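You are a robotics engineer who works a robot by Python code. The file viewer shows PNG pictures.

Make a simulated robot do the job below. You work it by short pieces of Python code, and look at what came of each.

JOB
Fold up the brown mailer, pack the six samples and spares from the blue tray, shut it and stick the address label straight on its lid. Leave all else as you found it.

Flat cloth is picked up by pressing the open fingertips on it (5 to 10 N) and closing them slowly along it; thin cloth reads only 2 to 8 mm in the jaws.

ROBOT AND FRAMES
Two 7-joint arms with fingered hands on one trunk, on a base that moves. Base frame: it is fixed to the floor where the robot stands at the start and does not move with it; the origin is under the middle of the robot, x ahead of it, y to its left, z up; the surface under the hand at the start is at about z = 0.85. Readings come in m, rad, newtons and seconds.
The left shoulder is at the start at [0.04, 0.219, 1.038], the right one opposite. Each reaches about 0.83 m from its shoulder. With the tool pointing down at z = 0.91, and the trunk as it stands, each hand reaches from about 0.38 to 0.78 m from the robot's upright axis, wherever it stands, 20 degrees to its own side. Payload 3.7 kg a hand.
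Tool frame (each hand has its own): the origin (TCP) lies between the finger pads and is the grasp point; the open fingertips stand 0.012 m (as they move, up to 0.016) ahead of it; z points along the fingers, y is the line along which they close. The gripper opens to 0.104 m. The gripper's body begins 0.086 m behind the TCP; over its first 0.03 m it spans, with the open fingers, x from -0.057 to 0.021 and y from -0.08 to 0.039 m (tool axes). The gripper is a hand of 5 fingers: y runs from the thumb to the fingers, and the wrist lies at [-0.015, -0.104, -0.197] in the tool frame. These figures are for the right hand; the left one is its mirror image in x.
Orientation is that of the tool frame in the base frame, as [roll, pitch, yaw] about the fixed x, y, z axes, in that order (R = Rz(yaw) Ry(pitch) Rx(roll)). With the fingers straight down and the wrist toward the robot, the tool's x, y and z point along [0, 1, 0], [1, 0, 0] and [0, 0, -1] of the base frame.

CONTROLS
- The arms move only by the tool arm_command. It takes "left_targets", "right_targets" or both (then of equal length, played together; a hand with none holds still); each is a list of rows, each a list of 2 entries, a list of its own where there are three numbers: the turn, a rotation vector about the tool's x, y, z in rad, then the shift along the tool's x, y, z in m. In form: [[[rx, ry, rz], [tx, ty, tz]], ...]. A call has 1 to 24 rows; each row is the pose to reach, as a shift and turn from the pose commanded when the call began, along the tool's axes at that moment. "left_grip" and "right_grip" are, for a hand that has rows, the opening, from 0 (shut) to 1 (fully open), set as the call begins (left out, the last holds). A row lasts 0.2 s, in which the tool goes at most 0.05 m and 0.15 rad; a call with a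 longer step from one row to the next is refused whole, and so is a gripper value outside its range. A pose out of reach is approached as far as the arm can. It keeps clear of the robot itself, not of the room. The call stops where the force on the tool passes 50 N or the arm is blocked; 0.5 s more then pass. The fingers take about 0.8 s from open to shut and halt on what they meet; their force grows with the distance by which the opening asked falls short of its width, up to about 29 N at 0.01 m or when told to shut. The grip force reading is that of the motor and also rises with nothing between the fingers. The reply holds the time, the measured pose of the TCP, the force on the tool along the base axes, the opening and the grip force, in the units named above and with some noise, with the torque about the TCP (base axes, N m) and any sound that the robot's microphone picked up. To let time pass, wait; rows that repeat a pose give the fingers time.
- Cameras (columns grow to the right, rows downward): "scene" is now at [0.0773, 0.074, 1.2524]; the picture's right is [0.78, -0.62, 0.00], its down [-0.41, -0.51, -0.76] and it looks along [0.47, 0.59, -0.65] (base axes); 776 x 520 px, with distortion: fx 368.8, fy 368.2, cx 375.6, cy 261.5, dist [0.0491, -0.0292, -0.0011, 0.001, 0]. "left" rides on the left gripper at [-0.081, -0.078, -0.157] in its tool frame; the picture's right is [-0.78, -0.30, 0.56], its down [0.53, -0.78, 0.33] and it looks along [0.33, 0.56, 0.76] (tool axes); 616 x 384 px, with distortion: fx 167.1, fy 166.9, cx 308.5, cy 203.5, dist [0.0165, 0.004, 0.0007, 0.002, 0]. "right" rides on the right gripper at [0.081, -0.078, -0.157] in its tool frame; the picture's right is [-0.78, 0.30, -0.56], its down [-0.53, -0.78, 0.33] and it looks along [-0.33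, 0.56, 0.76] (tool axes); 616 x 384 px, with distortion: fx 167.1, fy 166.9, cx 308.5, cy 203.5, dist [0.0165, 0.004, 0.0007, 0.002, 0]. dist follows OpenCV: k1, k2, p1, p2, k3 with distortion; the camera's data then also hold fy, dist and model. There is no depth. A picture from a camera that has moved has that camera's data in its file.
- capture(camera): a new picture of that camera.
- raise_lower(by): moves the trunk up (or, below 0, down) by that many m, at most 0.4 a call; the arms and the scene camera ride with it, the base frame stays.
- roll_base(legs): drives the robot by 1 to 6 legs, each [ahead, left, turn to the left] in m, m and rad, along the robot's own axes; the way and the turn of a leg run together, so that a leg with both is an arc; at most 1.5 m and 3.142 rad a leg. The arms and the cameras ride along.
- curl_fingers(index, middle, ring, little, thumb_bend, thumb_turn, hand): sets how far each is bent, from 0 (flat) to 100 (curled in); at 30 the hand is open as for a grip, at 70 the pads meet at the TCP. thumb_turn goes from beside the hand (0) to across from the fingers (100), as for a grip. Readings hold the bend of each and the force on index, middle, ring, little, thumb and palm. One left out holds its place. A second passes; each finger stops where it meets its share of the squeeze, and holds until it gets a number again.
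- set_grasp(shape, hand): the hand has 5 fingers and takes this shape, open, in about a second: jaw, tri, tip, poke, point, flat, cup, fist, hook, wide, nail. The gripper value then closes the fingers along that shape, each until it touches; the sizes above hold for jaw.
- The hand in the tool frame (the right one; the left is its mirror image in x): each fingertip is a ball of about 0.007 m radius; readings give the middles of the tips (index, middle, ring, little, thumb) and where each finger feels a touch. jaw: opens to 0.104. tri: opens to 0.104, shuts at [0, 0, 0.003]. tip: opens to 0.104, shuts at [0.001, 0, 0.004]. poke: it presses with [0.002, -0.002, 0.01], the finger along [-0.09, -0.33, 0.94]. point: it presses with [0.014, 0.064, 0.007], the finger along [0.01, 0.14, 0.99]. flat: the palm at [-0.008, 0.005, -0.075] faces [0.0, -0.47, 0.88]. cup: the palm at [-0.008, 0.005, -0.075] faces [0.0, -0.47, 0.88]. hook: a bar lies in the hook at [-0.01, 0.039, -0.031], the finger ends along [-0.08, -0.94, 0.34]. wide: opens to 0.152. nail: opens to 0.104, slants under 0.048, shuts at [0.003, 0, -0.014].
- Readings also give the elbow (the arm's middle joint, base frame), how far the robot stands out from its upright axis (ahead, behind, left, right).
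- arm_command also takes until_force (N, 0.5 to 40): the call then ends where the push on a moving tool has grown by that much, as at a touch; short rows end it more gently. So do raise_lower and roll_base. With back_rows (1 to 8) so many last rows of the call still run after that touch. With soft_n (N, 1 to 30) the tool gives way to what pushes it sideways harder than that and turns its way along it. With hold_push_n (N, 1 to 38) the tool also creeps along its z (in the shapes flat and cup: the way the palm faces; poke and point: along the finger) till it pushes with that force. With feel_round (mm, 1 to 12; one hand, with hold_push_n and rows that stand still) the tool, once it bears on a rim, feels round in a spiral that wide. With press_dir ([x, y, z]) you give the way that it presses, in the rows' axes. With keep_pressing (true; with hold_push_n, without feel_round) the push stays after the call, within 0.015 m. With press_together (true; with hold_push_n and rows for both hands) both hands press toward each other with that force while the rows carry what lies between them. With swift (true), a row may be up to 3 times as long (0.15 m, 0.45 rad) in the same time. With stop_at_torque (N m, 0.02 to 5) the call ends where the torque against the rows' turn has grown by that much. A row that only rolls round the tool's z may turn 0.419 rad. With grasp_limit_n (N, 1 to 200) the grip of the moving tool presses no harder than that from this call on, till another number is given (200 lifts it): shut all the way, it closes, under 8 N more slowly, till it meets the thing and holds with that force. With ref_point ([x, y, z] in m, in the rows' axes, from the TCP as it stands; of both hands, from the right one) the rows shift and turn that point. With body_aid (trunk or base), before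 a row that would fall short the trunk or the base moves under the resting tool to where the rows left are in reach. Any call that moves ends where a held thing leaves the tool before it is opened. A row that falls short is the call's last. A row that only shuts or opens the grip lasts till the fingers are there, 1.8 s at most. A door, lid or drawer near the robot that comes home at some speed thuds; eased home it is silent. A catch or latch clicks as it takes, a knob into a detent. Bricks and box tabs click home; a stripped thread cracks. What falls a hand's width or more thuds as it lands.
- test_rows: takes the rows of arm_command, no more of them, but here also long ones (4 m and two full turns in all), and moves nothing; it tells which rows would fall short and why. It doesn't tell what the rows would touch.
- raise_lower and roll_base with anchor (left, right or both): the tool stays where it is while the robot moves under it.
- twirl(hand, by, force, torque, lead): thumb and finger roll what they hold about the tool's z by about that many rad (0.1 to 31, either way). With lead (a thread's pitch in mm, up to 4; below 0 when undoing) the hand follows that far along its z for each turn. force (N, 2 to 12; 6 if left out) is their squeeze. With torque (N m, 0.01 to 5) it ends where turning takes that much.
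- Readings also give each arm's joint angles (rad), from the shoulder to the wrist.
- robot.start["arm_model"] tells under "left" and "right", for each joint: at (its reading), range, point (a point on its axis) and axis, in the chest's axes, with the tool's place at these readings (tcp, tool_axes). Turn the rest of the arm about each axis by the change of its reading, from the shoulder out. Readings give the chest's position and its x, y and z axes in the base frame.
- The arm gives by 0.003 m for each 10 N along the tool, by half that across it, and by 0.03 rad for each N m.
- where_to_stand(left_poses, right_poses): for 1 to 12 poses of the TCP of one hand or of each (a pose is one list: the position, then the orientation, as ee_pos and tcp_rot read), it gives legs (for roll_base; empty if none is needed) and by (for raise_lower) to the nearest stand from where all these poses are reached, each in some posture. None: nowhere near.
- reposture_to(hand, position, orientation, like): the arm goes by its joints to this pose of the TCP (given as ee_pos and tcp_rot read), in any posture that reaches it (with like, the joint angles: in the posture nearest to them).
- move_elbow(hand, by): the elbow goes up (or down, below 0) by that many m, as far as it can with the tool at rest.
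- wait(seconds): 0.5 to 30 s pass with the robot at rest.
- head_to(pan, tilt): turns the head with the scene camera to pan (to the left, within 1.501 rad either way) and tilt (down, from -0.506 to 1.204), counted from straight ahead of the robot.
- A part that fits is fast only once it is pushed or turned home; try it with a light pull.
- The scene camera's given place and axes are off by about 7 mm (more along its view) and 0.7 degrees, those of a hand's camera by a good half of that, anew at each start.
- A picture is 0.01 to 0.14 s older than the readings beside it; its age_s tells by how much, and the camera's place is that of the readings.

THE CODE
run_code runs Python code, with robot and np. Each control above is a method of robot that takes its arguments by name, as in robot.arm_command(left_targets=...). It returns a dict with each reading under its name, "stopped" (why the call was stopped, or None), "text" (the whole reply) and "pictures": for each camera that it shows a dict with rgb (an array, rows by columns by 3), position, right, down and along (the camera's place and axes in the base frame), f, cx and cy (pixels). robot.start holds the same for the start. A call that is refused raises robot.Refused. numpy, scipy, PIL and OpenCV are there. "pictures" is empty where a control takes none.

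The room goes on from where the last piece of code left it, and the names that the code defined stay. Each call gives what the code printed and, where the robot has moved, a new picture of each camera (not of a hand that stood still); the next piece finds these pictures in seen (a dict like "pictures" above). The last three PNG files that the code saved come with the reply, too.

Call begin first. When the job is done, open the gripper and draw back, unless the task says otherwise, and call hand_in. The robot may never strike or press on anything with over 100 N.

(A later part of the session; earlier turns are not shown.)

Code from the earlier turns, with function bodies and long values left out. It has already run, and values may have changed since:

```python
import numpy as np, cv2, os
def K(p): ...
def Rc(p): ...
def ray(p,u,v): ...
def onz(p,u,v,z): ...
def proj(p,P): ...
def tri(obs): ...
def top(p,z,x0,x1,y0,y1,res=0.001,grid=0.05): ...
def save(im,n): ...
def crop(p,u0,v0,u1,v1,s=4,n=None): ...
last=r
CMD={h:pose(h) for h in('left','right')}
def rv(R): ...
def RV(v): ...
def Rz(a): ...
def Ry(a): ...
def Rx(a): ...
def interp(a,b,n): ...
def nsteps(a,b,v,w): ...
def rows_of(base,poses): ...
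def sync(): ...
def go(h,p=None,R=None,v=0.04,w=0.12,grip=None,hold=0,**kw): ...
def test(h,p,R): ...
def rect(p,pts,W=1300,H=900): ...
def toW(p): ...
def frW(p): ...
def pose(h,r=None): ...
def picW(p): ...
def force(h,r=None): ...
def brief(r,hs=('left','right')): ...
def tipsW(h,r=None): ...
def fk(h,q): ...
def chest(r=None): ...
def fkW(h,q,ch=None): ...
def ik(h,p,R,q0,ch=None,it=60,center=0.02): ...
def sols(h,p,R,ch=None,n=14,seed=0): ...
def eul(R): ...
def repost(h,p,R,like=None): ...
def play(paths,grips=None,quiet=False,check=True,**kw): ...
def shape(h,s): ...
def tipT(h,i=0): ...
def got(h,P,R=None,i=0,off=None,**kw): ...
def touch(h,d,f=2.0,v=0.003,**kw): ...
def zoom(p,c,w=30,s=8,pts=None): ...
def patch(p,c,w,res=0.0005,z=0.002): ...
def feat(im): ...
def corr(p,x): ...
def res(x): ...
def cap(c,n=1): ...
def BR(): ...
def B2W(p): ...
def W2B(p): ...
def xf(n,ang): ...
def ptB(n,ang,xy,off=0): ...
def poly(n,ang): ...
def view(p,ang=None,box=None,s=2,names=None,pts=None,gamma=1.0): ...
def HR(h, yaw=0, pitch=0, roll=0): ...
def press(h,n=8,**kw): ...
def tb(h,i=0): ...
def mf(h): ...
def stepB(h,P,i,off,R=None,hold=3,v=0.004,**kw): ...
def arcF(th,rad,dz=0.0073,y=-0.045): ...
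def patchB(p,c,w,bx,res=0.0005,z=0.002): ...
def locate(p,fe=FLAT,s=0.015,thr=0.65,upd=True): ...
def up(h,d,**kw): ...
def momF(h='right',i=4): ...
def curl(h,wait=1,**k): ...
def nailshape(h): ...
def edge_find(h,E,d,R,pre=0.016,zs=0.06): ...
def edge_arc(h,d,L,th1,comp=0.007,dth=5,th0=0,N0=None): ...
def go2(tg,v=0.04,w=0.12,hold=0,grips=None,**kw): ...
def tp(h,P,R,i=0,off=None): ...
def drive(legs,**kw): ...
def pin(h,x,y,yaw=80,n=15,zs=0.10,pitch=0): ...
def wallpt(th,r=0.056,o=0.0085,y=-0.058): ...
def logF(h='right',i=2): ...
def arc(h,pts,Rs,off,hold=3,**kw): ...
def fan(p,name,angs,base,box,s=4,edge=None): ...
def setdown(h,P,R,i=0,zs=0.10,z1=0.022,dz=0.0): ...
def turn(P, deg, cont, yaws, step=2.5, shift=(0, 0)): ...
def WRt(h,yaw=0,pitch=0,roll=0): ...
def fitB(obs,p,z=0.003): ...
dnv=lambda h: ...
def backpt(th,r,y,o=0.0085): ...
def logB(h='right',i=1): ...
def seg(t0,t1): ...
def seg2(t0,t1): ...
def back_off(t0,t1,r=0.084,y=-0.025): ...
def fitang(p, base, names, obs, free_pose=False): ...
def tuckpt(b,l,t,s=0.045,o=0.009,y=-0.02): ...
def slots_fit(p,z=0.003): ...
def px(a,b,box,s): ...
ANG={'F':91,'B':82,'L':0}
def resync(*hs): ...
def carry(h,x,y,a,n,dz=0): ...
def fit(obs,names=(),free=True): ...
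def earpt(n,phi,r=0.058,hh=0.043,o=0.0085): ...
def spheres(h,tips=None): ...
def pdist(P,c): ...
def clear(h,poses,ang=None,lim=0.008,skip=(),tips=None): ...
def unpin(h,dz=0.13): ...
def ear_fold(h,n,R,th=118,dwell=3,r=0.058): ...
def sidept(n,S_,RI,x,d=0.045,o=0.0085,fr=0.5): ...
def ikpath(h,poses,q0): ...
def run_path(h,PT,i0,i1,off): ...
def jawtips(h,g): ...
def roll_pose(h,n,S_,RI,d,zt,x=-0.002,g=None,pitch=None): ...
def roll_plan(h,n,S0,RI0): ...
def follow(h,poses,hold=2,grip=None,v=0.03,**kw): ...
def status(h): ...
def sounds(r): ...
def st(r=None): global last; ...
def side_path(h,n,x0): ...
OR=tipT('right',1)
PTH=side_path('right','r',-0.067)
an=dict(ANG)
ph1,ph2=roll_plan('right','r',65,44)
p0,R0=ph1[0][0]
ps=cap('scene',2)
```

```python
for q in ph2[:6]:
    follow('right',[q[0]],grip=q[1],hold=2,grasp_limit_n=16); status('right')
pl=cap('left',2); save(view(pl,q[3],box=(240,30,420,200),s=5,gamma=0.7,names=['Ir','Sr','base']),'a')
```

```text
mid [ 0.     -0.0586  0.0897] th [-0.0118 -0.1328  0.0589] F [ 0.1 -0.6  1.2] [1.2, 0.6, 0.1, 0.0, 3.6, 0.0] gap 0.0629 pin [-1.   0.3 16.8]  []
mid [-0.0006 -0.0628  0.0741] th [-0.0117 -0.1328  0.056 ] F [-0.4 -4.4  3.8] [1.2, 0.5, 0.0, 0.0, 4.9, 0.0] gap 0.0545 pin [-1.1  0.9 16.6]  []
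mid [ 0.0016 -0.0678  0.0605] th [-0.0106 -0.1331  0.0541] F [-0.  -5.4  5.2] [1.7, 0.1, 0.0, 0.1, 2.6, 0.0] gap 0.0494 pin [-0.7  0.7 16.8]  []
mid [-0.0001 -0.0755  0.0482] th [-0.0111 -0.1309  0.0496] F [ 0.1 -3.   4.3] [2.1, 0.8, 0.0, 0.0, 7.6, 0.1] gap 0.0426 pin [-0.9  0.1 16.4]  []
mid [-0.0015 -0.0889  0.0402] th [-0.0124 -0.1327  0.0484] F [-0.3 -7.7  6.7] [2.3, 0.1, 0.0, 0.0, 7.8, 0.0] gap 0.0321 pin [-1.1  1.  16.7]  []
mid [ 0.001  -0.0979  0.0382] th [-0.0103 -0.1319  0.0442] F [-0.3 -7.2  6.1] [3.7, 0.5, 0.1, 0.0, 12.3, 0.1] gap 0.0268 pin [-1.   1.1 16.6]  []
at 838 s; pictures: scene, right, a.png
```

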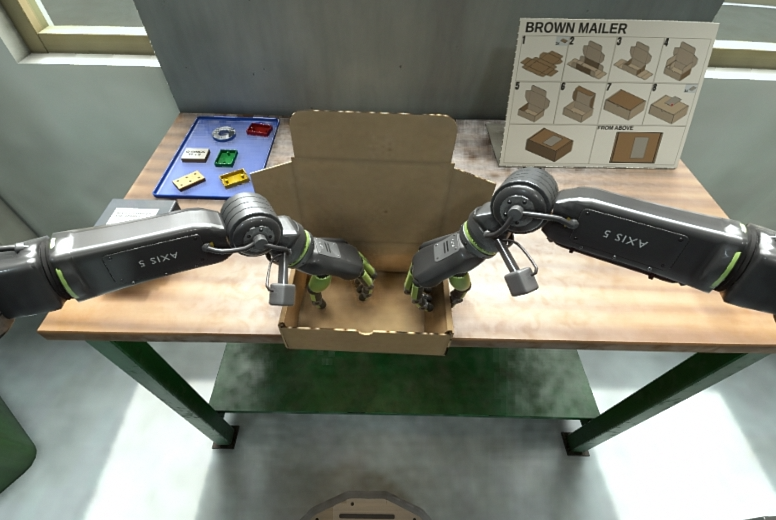

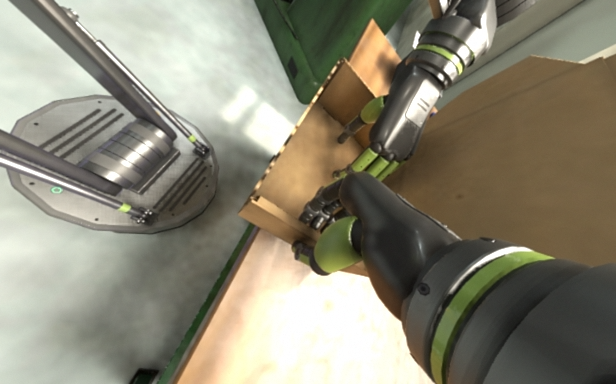

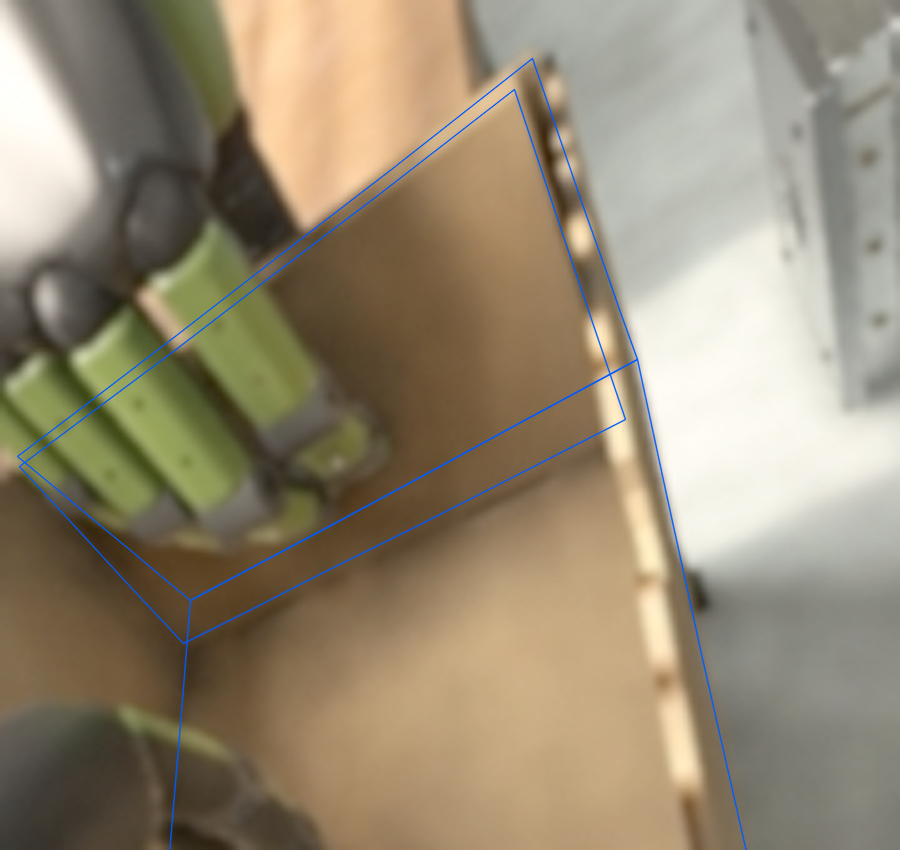

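```python
R=HR('right',90,-8)
follow('right',[(B2W([-0.013,-0.115,0.036]),R)],grip=0.27,hold=2,grasp_limit_n=16); status('right')
follow('right',[(B2W([-0.013,-0.118,0.023]),R)],hold=2,v=0.01); status('right')
follow('right',[(B2W([-0.013,-0.121,0.022]),R)],grip=0.1,hold=3,v=0.01,grasp_limit_n=200); status('right')
follow('right',[(B2W([-0.013,-0.123,0.022]),R)],grip=0.0,hold=4,v=0.01); status('right')
pl=cap('left',2); save(view(pl,None,box=(240,30,420,200),s=5,gamma=0.7),'a')
```

```text
mid [-0.     -0.0953  0.0323] th [-0.0111 -0.133   0.0372] F [ 0.6 -0.4  3.5] [1.7, 0.3, 0.0, 0.1, 2.6, 0.0] gap 0.0297 pin [-1.2 -0.2 16.6]  []
mid [-0.0014 -0.0929  0.0175] th [-0.0121 -0.1343  0.0253] F [0.  3.5 7.7] [2.0, 1.4, 2.2, 0.0, 0.6, 0.0] gap 0.0274 pin [-0.7 -1.2 16.4]  []
  !! 842.1 {'heard': 'click, click'}
mid [-0.0019 -0.1102  0.0194] th [-0.012  -0.129   0.0251] F [ 0.5 -2.9  4.2] [9.6, 3.5, 0.9, 0.0, 18.6, 0.0] gap 0.0143 pin [-1.   0.7 16.3]  ['heard: click, click']
mid [-0.0019 -0.1114  0.0191] th [-0.0117 -0.1302  0.0236] F [-0.4 -1.4  4.8] [14.0, 6.8, 1.5, 0.1, 23.2, 0.0] gap 0.0113 pin [-0.6  0.1 16.4]  []
at 843 s; pictures: scene, right, a.png
```

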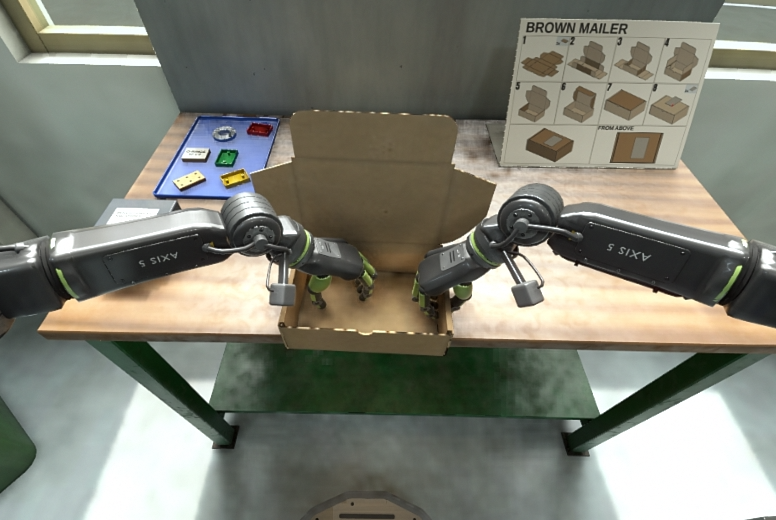

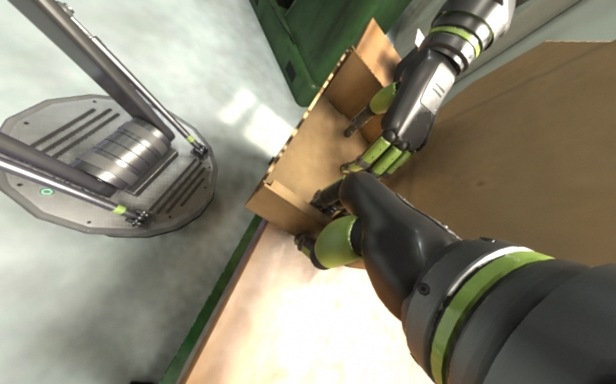

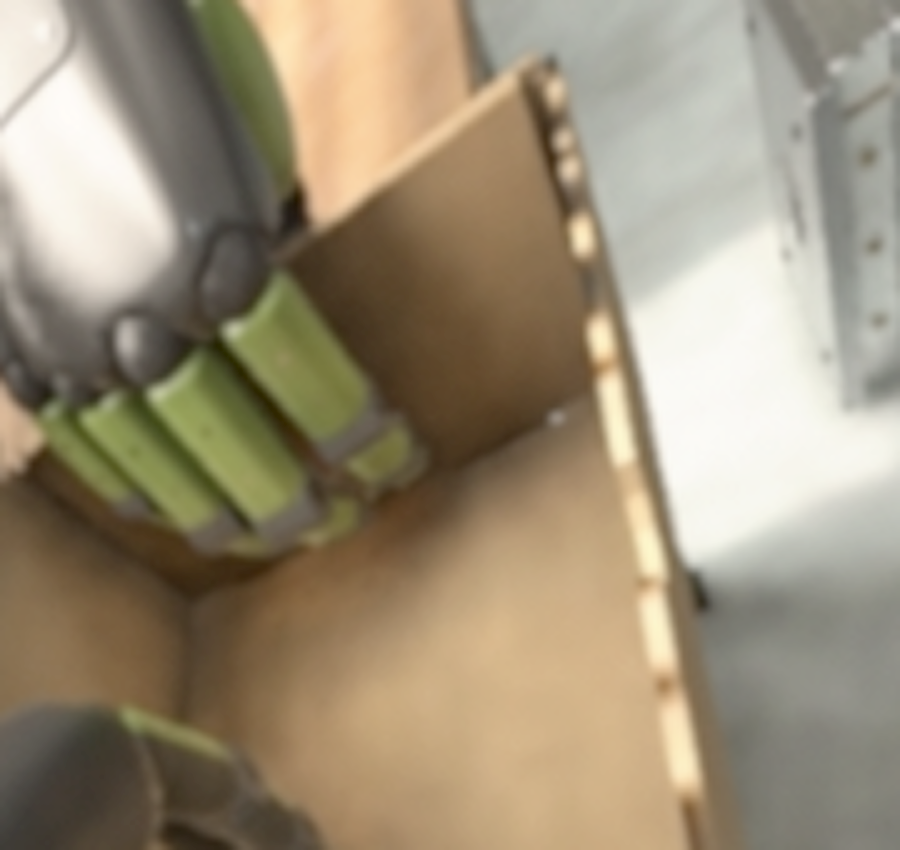

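```python
for k in ('Sr','Rr','Ir'): ANG[k]=90
unpin('left',0.13); resync('right'); status('right')
carry('right',-0.115,-0.04,0.0,8)
status('right')
ps=cap('scene',2); save(view(ps,ANG,box=(230,80,560,380),s=4),'b')
```

```text
!! 844.4 {'stopped in row 4 (left hand)': 'the held thing left the tool; the commanded pose is now the measured one', 'heard': 'click, click'}
mid [-0.0019 -0.1126  0.0218] th [-0.0123 -0.1308  0.0238] F [-0.8  0.1  1.5] [12.4, 7.1, 2.0, 0.0, 21.3, 0.1] gap 0.0099 pin [-0.2  0.2 -0.1]  []
  R p [-0.1254 -0.1618  0.0238] F [ 0.2  0.4 -0.4] gap 0.0097 ff [10.5, 9.6, 1.4, 0.1, 20.9, 0.1]
mid [-0.0015 -0.1122  0.0215] th [-0.0096 -0.1314  0.0237] F [0.5 0.2 0.2] [10.5, 9.6, 1.4, 0.1, 20.9, 0.1] gap 0.0097 pin [ 0.2  0.1 -0. ]  []
at 851 s; pictures: scene, right, left, b.png
```

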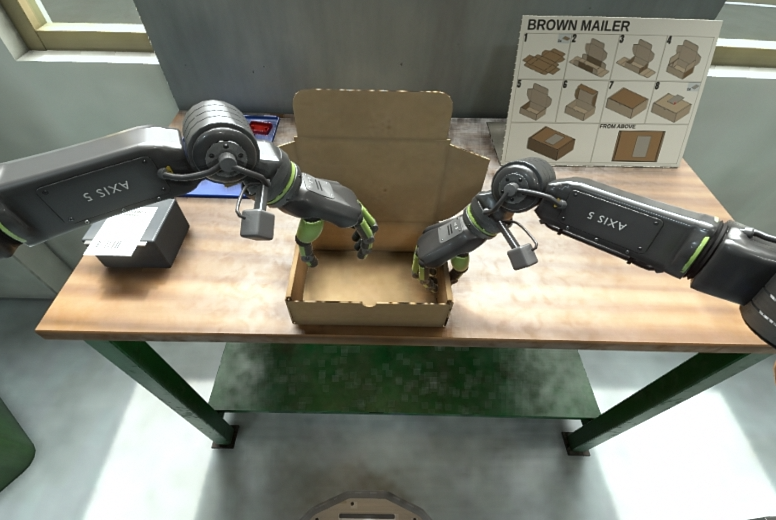

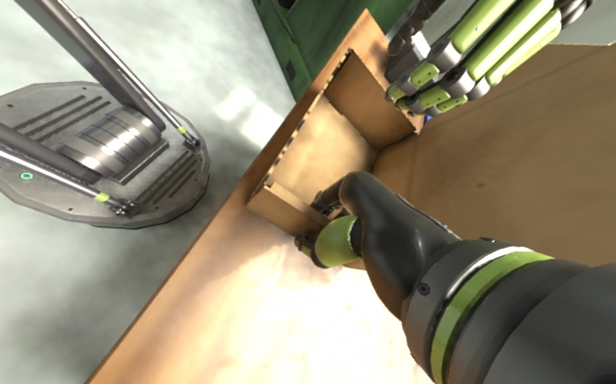

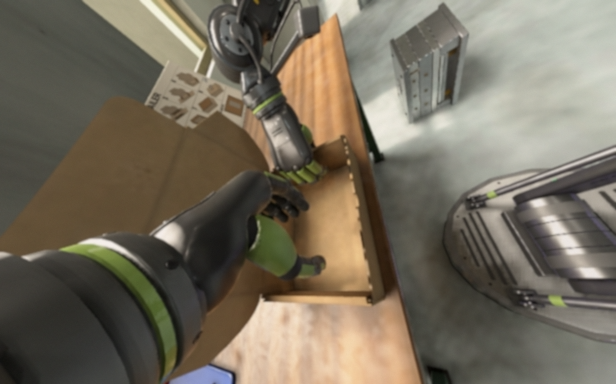

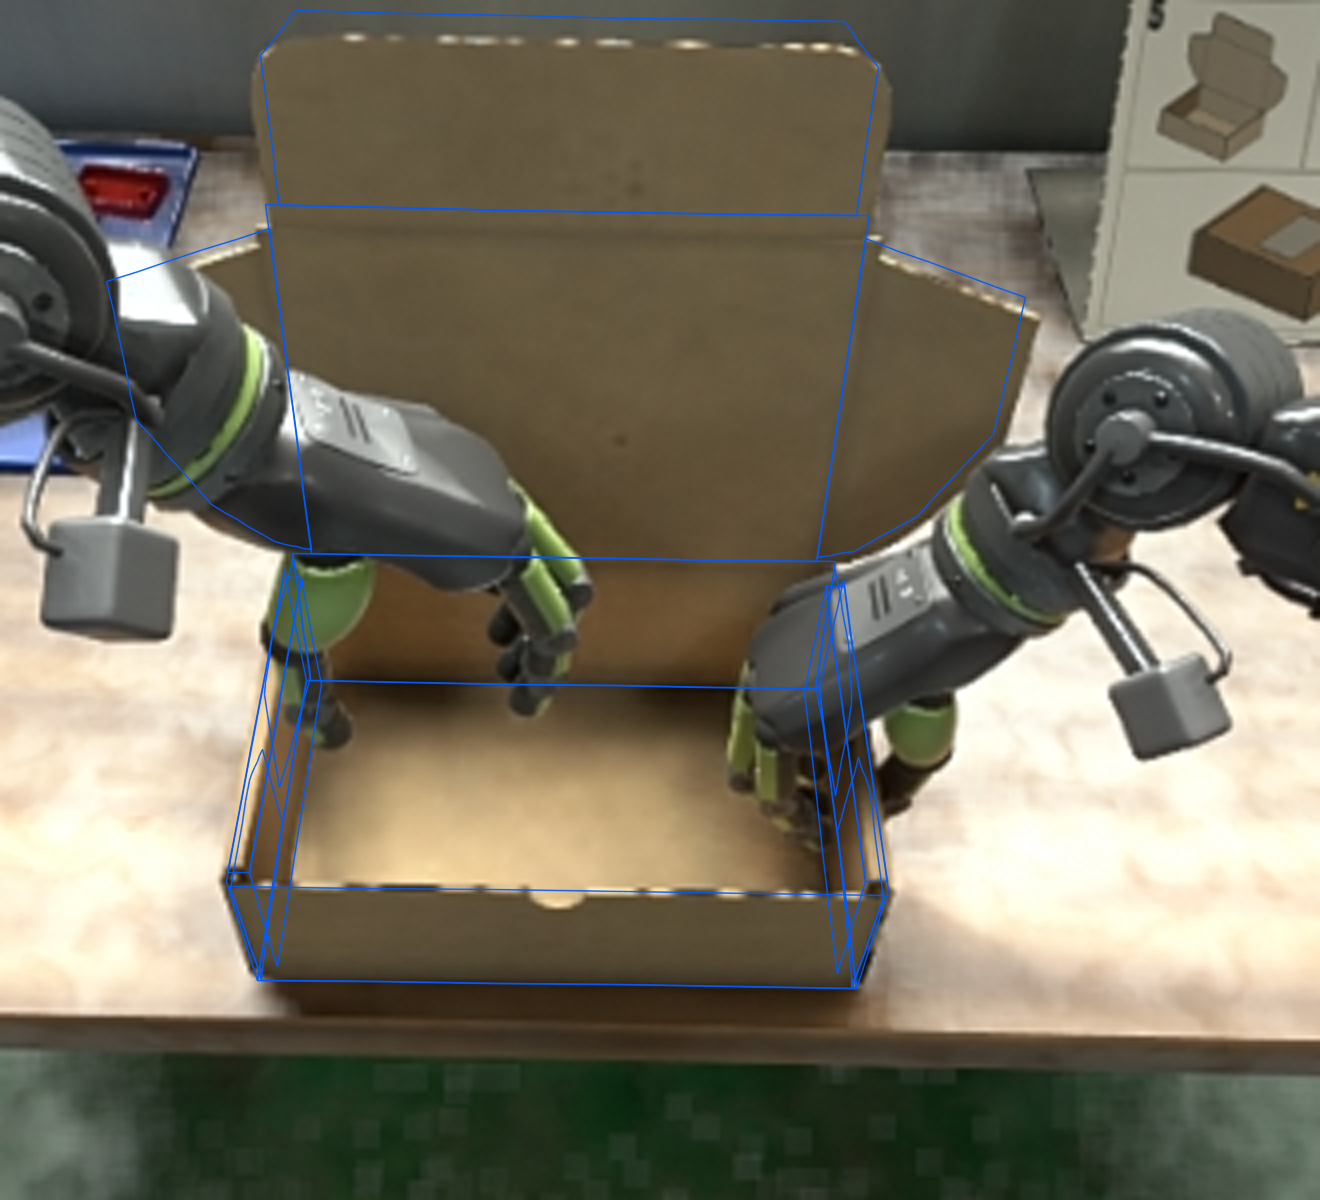

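```python
go('right',grip=0.4,hold=4,quiet=True); up('right',0.12)
go('right',B2W([-0.03,-0.24,0.17]),HR('right',70,10),quiet=True)
R=HR('left',90,-8)
go('left',B2W([-0.013,0.122,0.13]),R,grip=0.4,quiet=True); resync('left')
go('left',B2W([-0.013,0.122,0.024]),R,quiet=True,v=0.03,until_force=4); status('left')
follow('left',[(B2W([-0.013,0.122,0.022]),R)],grip=0.1,hold=4,v=0.01,grasp_limit_n=200); status('left')
follow('left',[(B2W([-0.013,0.122,0.022]),R)],grip=0.0,hold=4,v=0.01); status('left')
go('left',grip=0.4,hold=4,quiet=True); up('left',0.12); status('left')
```

```text
!! 852.7 {'heard': 'click, click'}
mid [-0.0019  0.0967  0.0164] th [-0.0128  0.1534  0.027 ] F [-0.4  0.2  0. ] [0.0, 0.0, 0.0, 0.0, 0.0, 0.0] gap 0.0427 pin [ 0.6 -0.1 -0.3]  []
mid [-0.0027  0.1117  0.0185] th [-0.0128  0.1366  0.0221] F [ 0.1 -0.1 -0.1] [0.2, 0.0, 0.9, 0.0, 0.9, 0.0] gap 0.0099 pin [-0.2  0.1 -0. ]  []
mid [-0.0025  0.1146  0.02  ] th [-0.0132  0.1337  0.0239] F [-0.   0.1 -0.1] [14.7, 6.3, 2.9, 0.8, 24.5, 0.0] gap 0.0074 pin [ 0.  -0.3  0.3]  []
mid [-0.0018  0.0962  0.1383] th [-0.0135  0.1525  0.1479] F [ 0.2 -0.6 -0.1] [0.0, 0.0, 0.0, 0.0, 0.0, 0.1] gap 0.04 pin [-0.6  0.   0.2]  []
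at 868 s; pictures: scene, right, left
```

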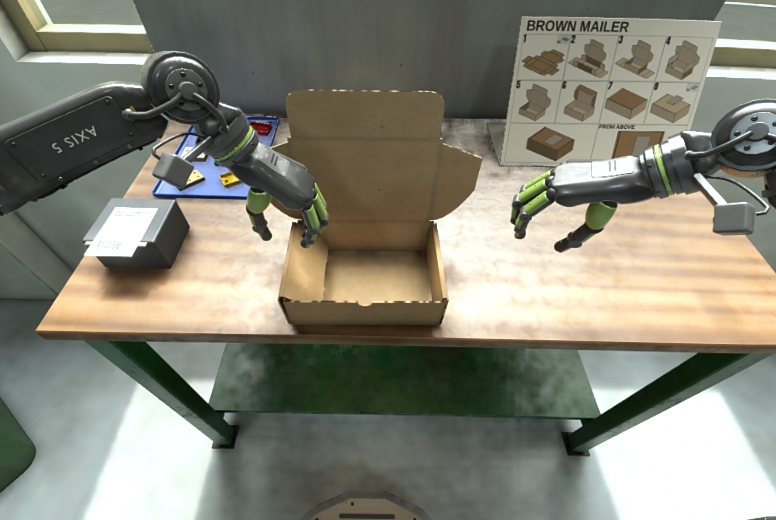

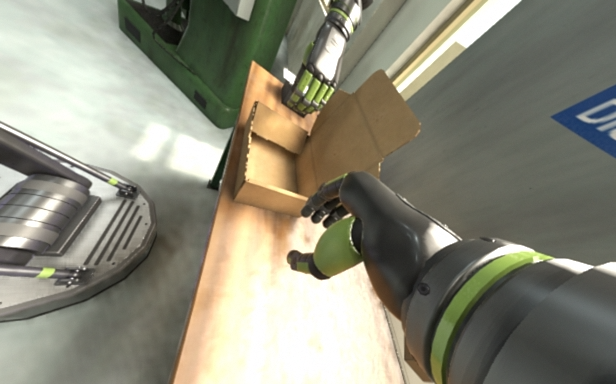

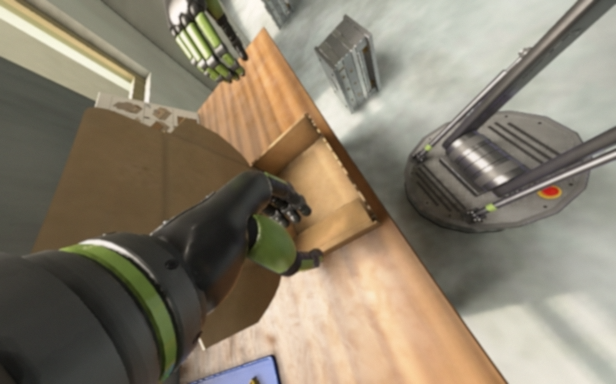

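```python
go('left',B2W([-0.05,0.23,0.18]),HR('left',70,5),quiet=True)
ps=cap('scene',3); pr=cap('right',3); pl=cap('left',3)
save(view(ps,None,box=(265,200,465,340),s=7,gamma=0.8),'a')
save(view(pr,None,box=(220,80,340,230),s=7,gamma=0.8),'b')
save(view(pl,None,box=(240,80,400,260),s=6,gamma=0.8),'c')
```

```text
at 869 s; pictures: scene, left, a.png, b.png, c.png
```

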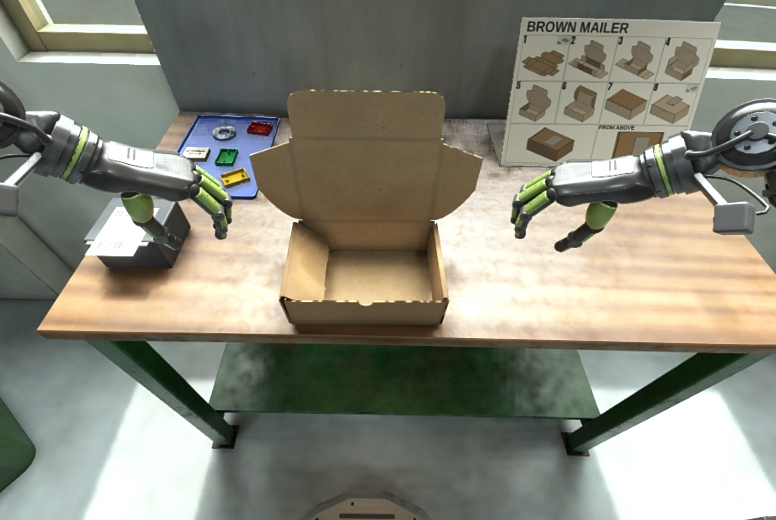

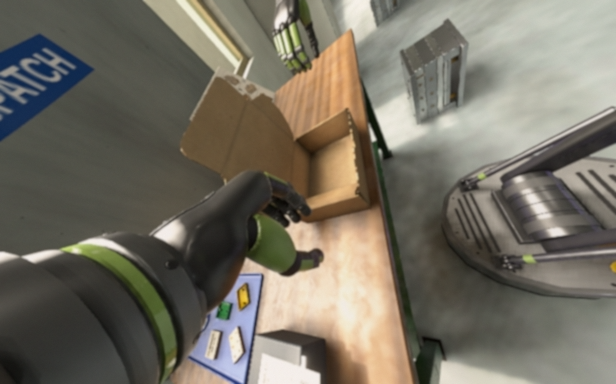

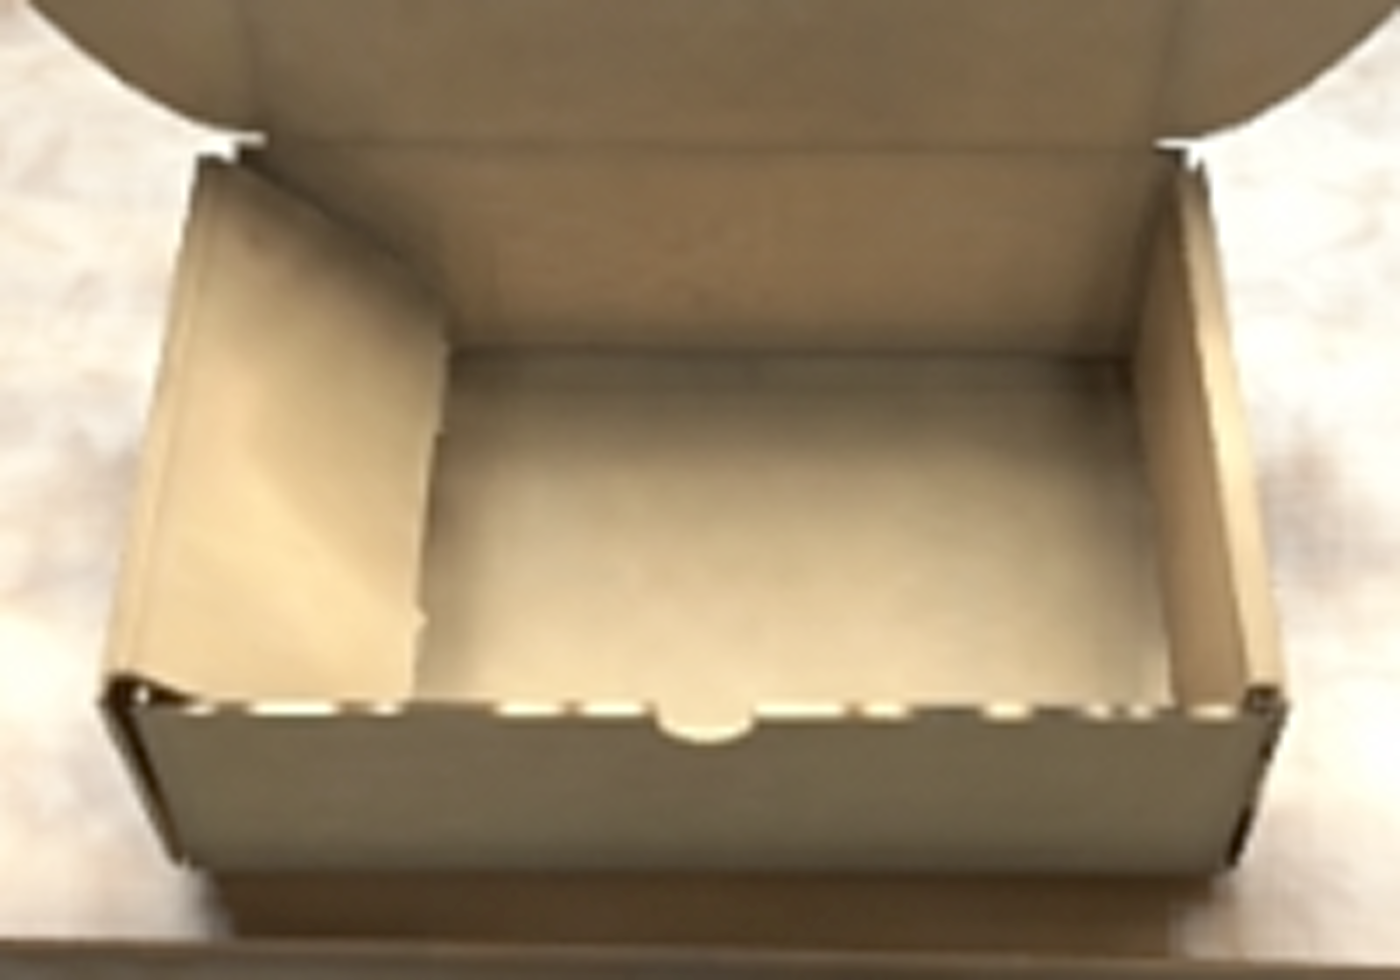

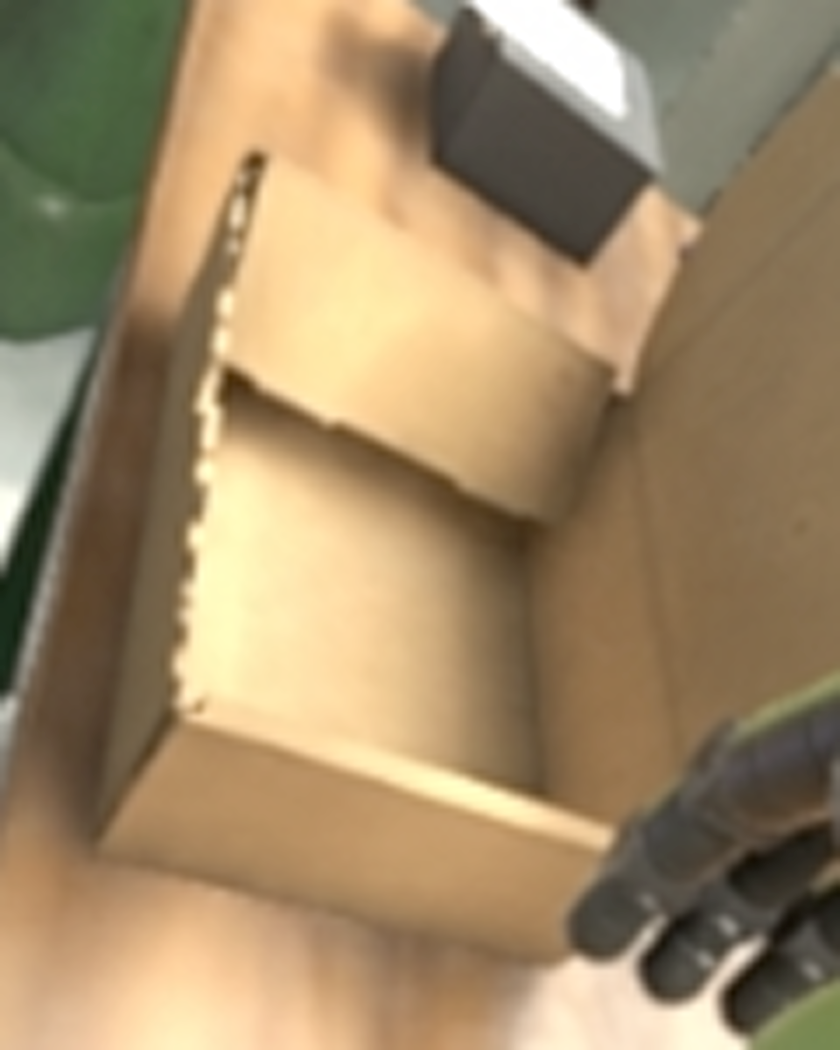

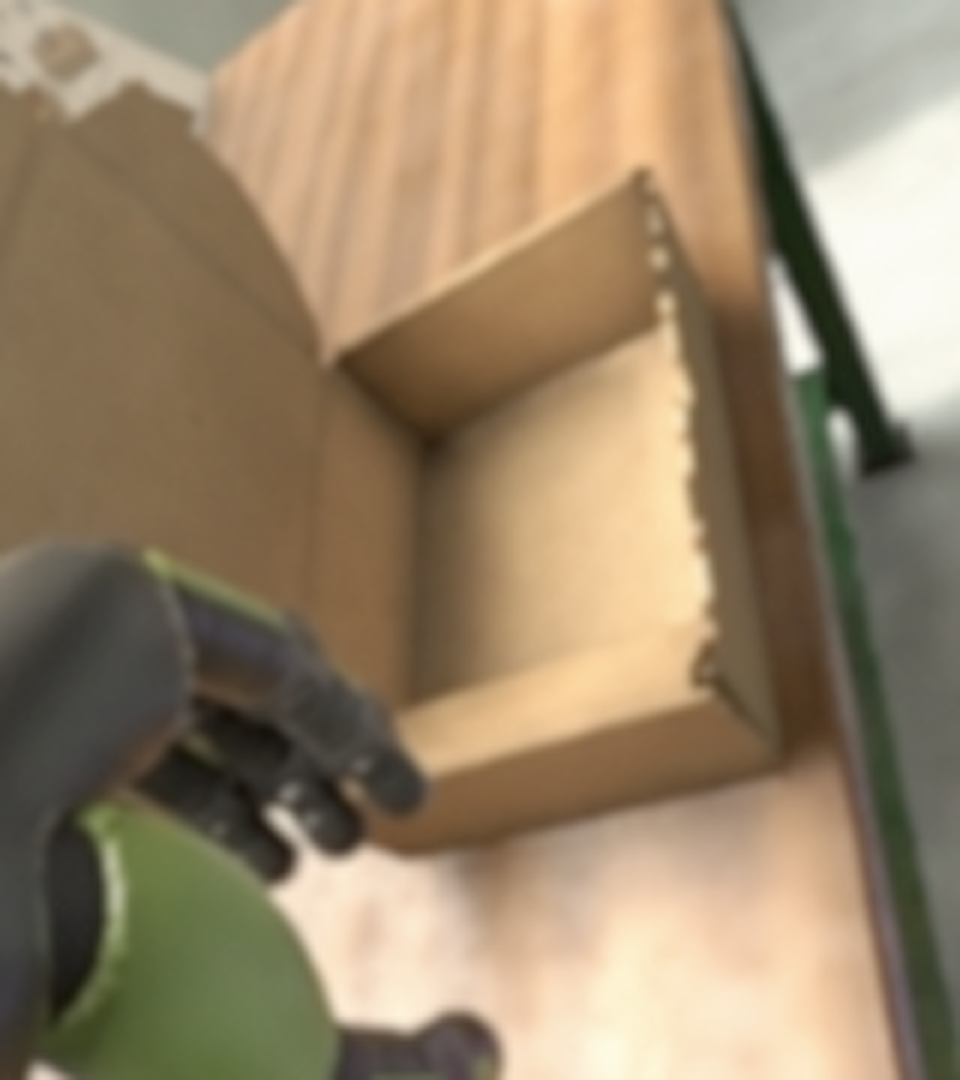

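```python
bx=(265,200,465,340)
def PX(a,b,box,s): return np.array([a/s+box[0]-0.5,b/s+box[1]-0.5])
obs=[(ps,'F',(-0.082,0.1225),PX(186,862,bx,7)),(ps,'F',(-0.082,-0.1225),PX(1226,866,bx,7)),(ps,'F',(-0.158,0.1225),PX(132,708,bx,7)),(ps,'F',(-0.158,-0.1225),PX(1272,712,bx,7)),
 (ps,'B',(0.157,0.1225),PX(238,145,bx,7)),(ps,'B',(0.157,-0.1225),PX(1188,150,bx,7)),
 (ps,'Il',(0.077,0.2795),PX(445,340,bx,7)),(ps,'Sl',(-0.082,0.1995),PX(104,700,bx,7)),(ps,'Sr',(-0.082,-0.1995),PX(1286,706,bx,7))]
ANG['Il']=60
fit(obs,['F','B','Il','Sl','Sr'])
save(view(ps,ANG,box=bx,s=7,gamma=0.8),'a')
go('right',B2W([0.008,-0.06,0.14]),HR('right',70,0),grip=0.55,quiet=True)
pin('right',0.008,-0.055,70,16,zs=0.12)
```

```text
pose -0.1124 -0.0330 0.61 {'F': 87.9, 'B': 85.3, 'Il': 54.8, 'Sl': 87.4, 'Sr': 88.7} [ 0.9  1.3 -1.2  1.4  0.4 -0.1 -0.1  0.2 -0.1 -0.2 -0.2  0.3 -1.4 -2.5  1.2 -0.2  0.  -0.2]
  !! 875.4 {'stopped in row 6 (right hand)': "the force on the tool changed by as much as was asked; the commanded pose now lies on the row's line, as far along as the tool got"}
  R p [-0.1025 -0.0882  0.0137] F [-1.4 -0.9 17.2] gap 0.0585 ff [0.7, 6.6, 0.1, 0.1, 9.4, 0.0]
at 877 s; pictures: scene, right, a.png
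```

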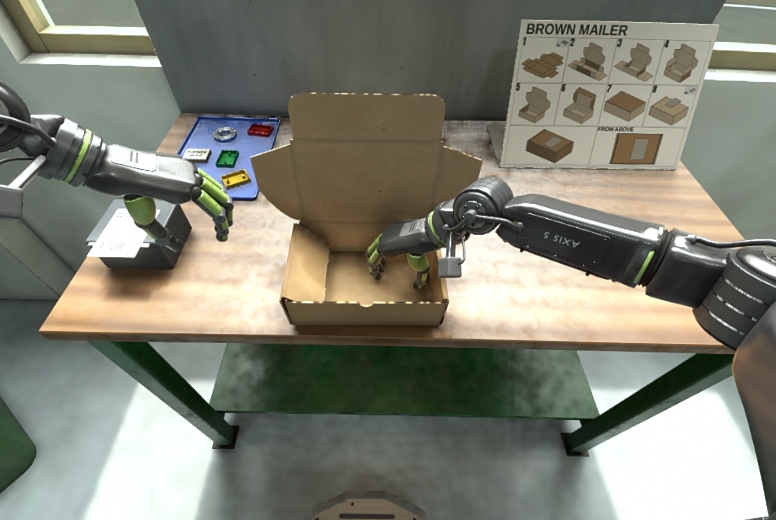

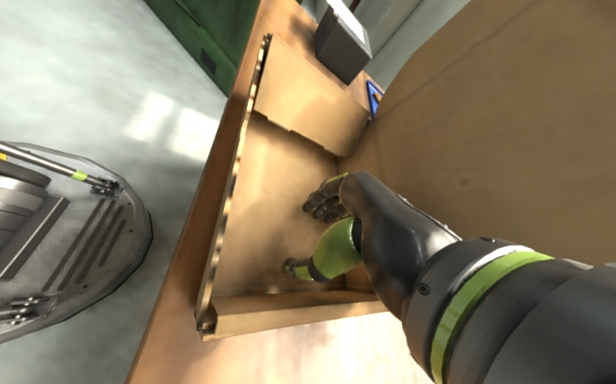

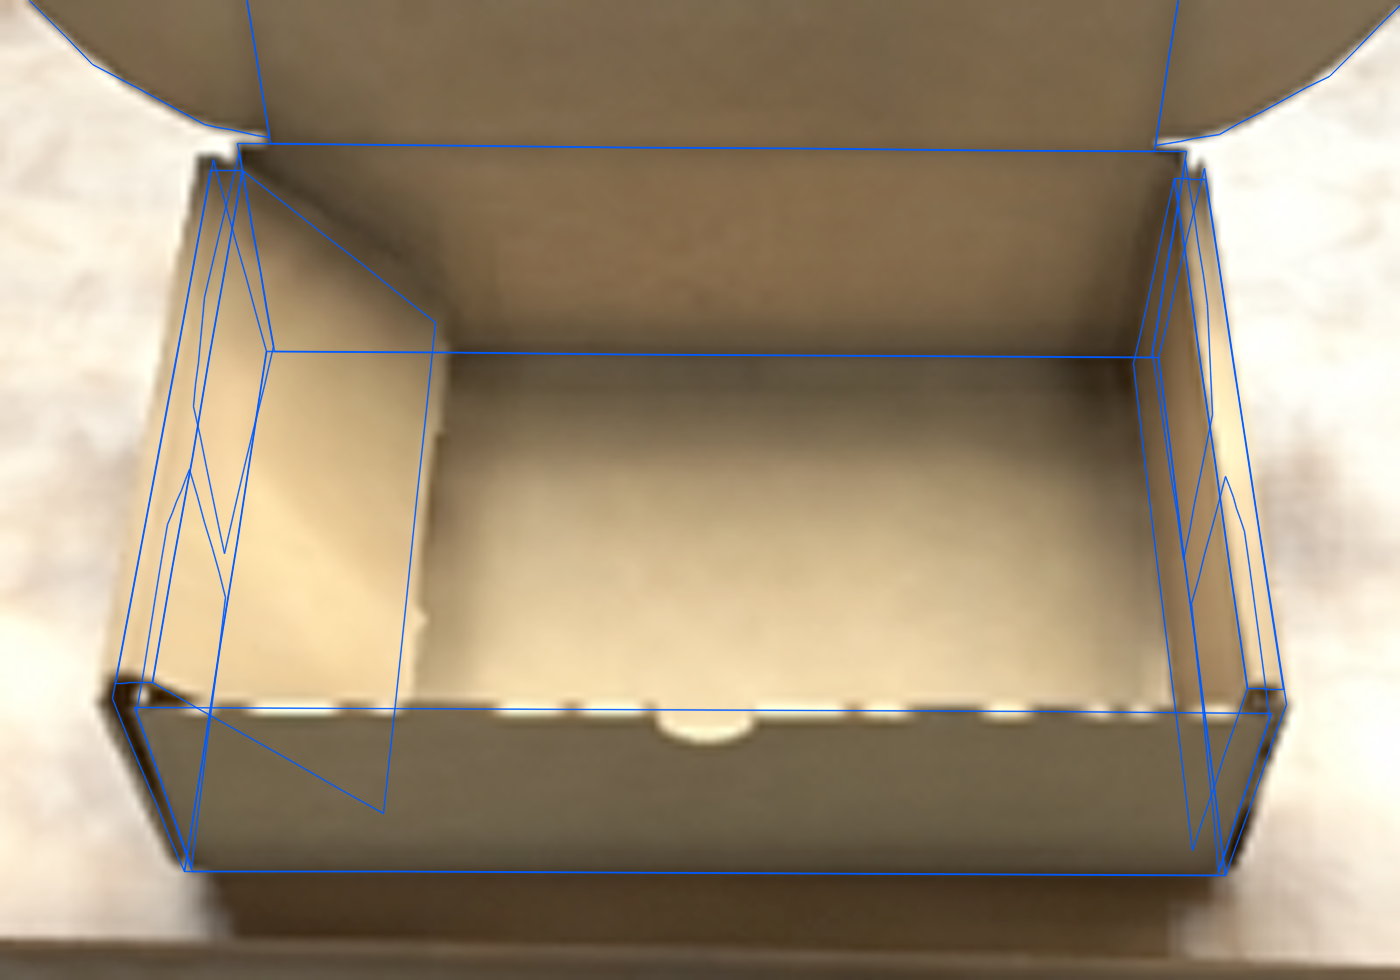

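```python
ph1,ph2=roll_plan('left','l',85,140)
q=ph2[3]; p0,R0=q[0]
go('left',p0+[0,0,0.085],R0,grip=0.55,quiet=True); resync('left')
go('left',p0+[0,0,0.0],R0,quiet=True,v=0.02); status('left')
for q in ph2[3:5]:
    follow('left',[q[0]],grip=q[1],hold=2,grasp_limit_n=16); status('left')
R=HR('left',90,-8)
follow('left',[(B2W([-0.013,0.115,0.036]),R)],grip=0.27,hold=2,grasp_limit_n=16); status('left')
follow('left',[(B2W([-0.013,0.117,0.023]),R)],hold=2,v=0.01); status('left')
follow('left',[(B2W([-0.013,0.119,0.022]),R)],grip=0.16,hold=3,v=0.01,grasp_limit_n=200); status('left')
pr=cap('right',2); save(view(pr,None,box=(230,10,410,190),s=5,gamma=0.7),'a')
```

```text
mid [-0.0014  0.0671  0.0493] th [-0.0125  0.1399  0.0516] F [0.7 0.4 0. ] [0.0, 0.0, 0.0, 0.1, 0.0, 0.0] gap 0.0564 pin [-0.9  0.  14.6]  []
mid [-0.001   0.0758  0.0475] th [-0.0115  0.135   0.0506] F [-0.1  1.9 -0. ] [0.0, 0.1, 0.0, 0.0, 1.2, 0.0] gap 0.0426 pin [-1.4 -0.6 15.1]  []
mid [-0.0007  0.0893  0.0417] th [-0.0108  0.1338  0.0474] F [0.1 8.2 4.1] [0.3, 0.0, 0.1, 0.0, 4.3, 0.0] gap 0.0308 pin [-1.2 -1.2 14.9]  []
mid [-0.0023  0.0982  0.0324] th [-0.0126  0.1343  0.0377] F [-0.   2.2  1.7] [0.4, 0.1, 0.2, 0.0, 1.6, 0.1] gap 0.0257 pin [-1.2 -0.5 15.2]  []
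  !! 887.7 {'stopped in row 3 (left hand)': 'the held thing left the tool; the commanded pose is now the measured one'}
mid [-0.0023  0.0955  0.0222] th [-0.0131  0.1393  0.0287] F [-0.8 -0.6 -0.3] [0.1, 0.4, 0.1, 0.0, 0.1, 0.1] gap 0.0269 pin [-0.8 -0.1 14.9] stopped in row 3 (left hand): the held thing left the tool; the commanded pose is now the measured one []
mid [-0.0033  0.1126  0.0159] th [-0.0138  0.1332  0.0205] F [0.6 4.2 0.4] [4.0, 0.4, 0.0, 0.1, 9.8, 0.0] gap 0.0151 pin [-1.4 -1.1 15. ]  []
at 889 s; pictures: scene, left, a.png
```

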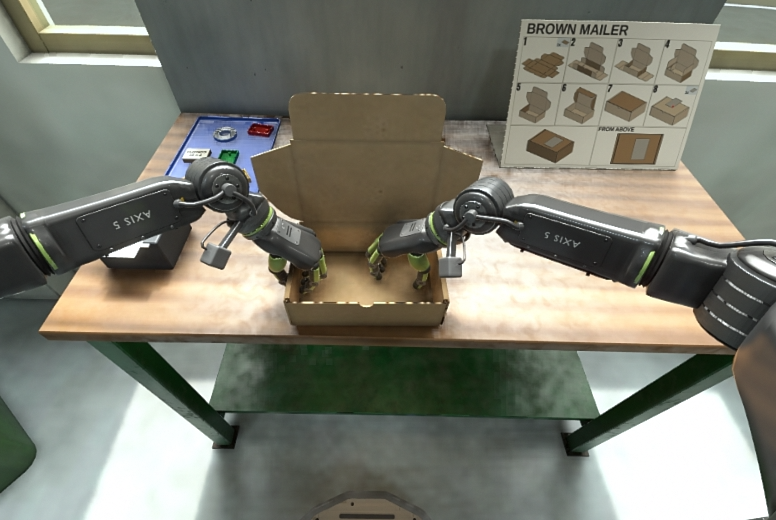

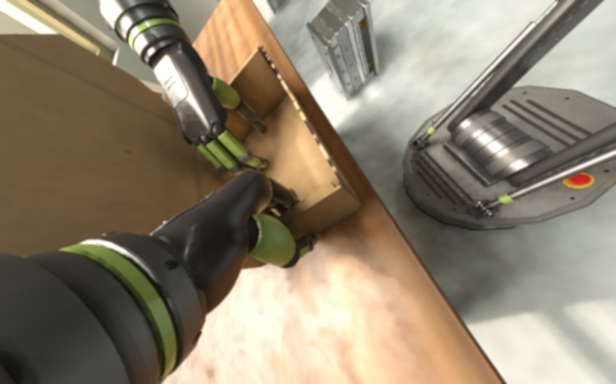

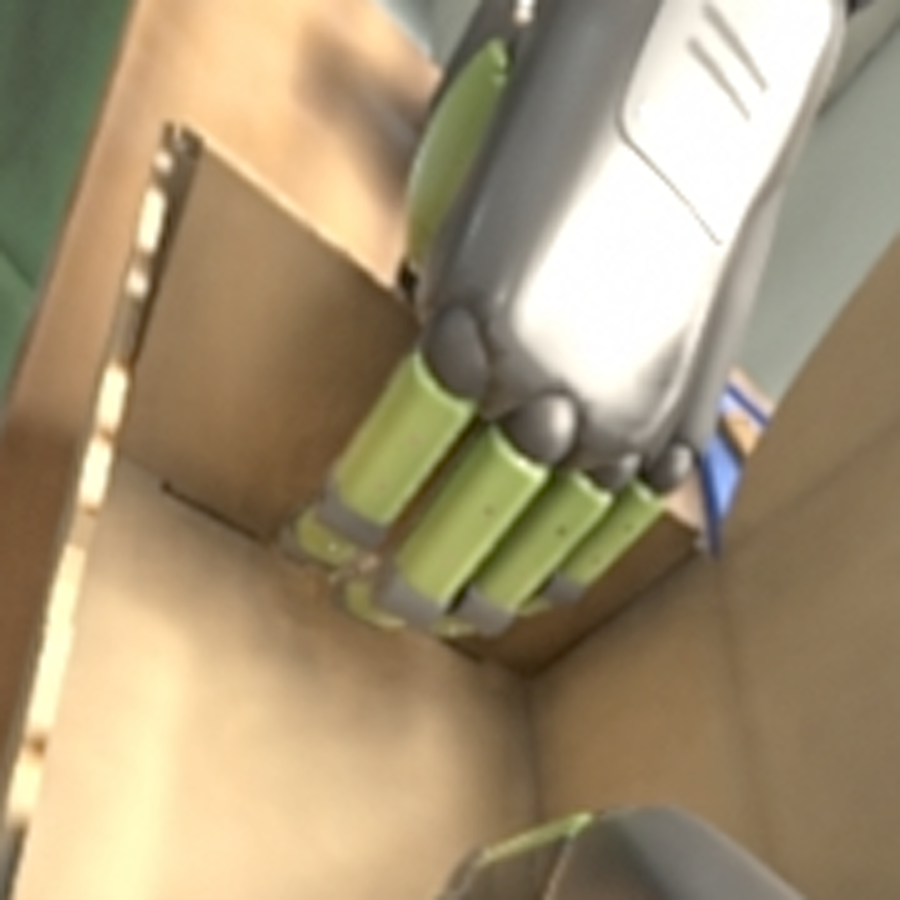

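```python
go('left',grip=0.11,hold=3,quiet=True); status('left')
for k in range(3):
    go('left',CMD['left'][0]+[0,0,-0.002],hold=3,quiet=True); status('left')
pr=cap('right',3); save(view(pr,None,box=(230,10,410,190),s=5,gamma=0.7),'a')
```

```text
mid [-0.0039  0.1129  0.0165] th [-0.0151  0.1328  0.0197] F [-0.1  5.3  1.6] [2.8, 0.5, 0.2, 0.0, 7.9, 0.0] gap 0.0128 pin [-0.9 -0.6 15.2]  []
mid [-0.0031  0.1128  0.0144] th [-0.014   0.1345  0.018 ] F [-0.2  4.1  2.4] [1.1, 0.0, 0.2, 0.0, 6.0, 0.1] gap 0.0123 pin [-1.3 -0.6 15.3]  []
mid [-0.0028  0.1116  0.0132] th [-0.0134  0.1343  0.0171] F [0.3 3.9 2.7] [0.7, 0.0, 0.2, 0.0, 5.4, 0.0] gap 0.0124 pin [-1.  -0.6 15.2]  []
mid [-0.0034  0.1094  0.0115] th [-0.0146  0.1348  0.0154] F [0.  2.2 3.2] [3.3, 0.0, 0.1, 0.0, 4.9, 0.0] gap 0.0126 pin [-0.5 -0.1 15.1]  []
at 894 s; pictures: scene, left, a.png
```

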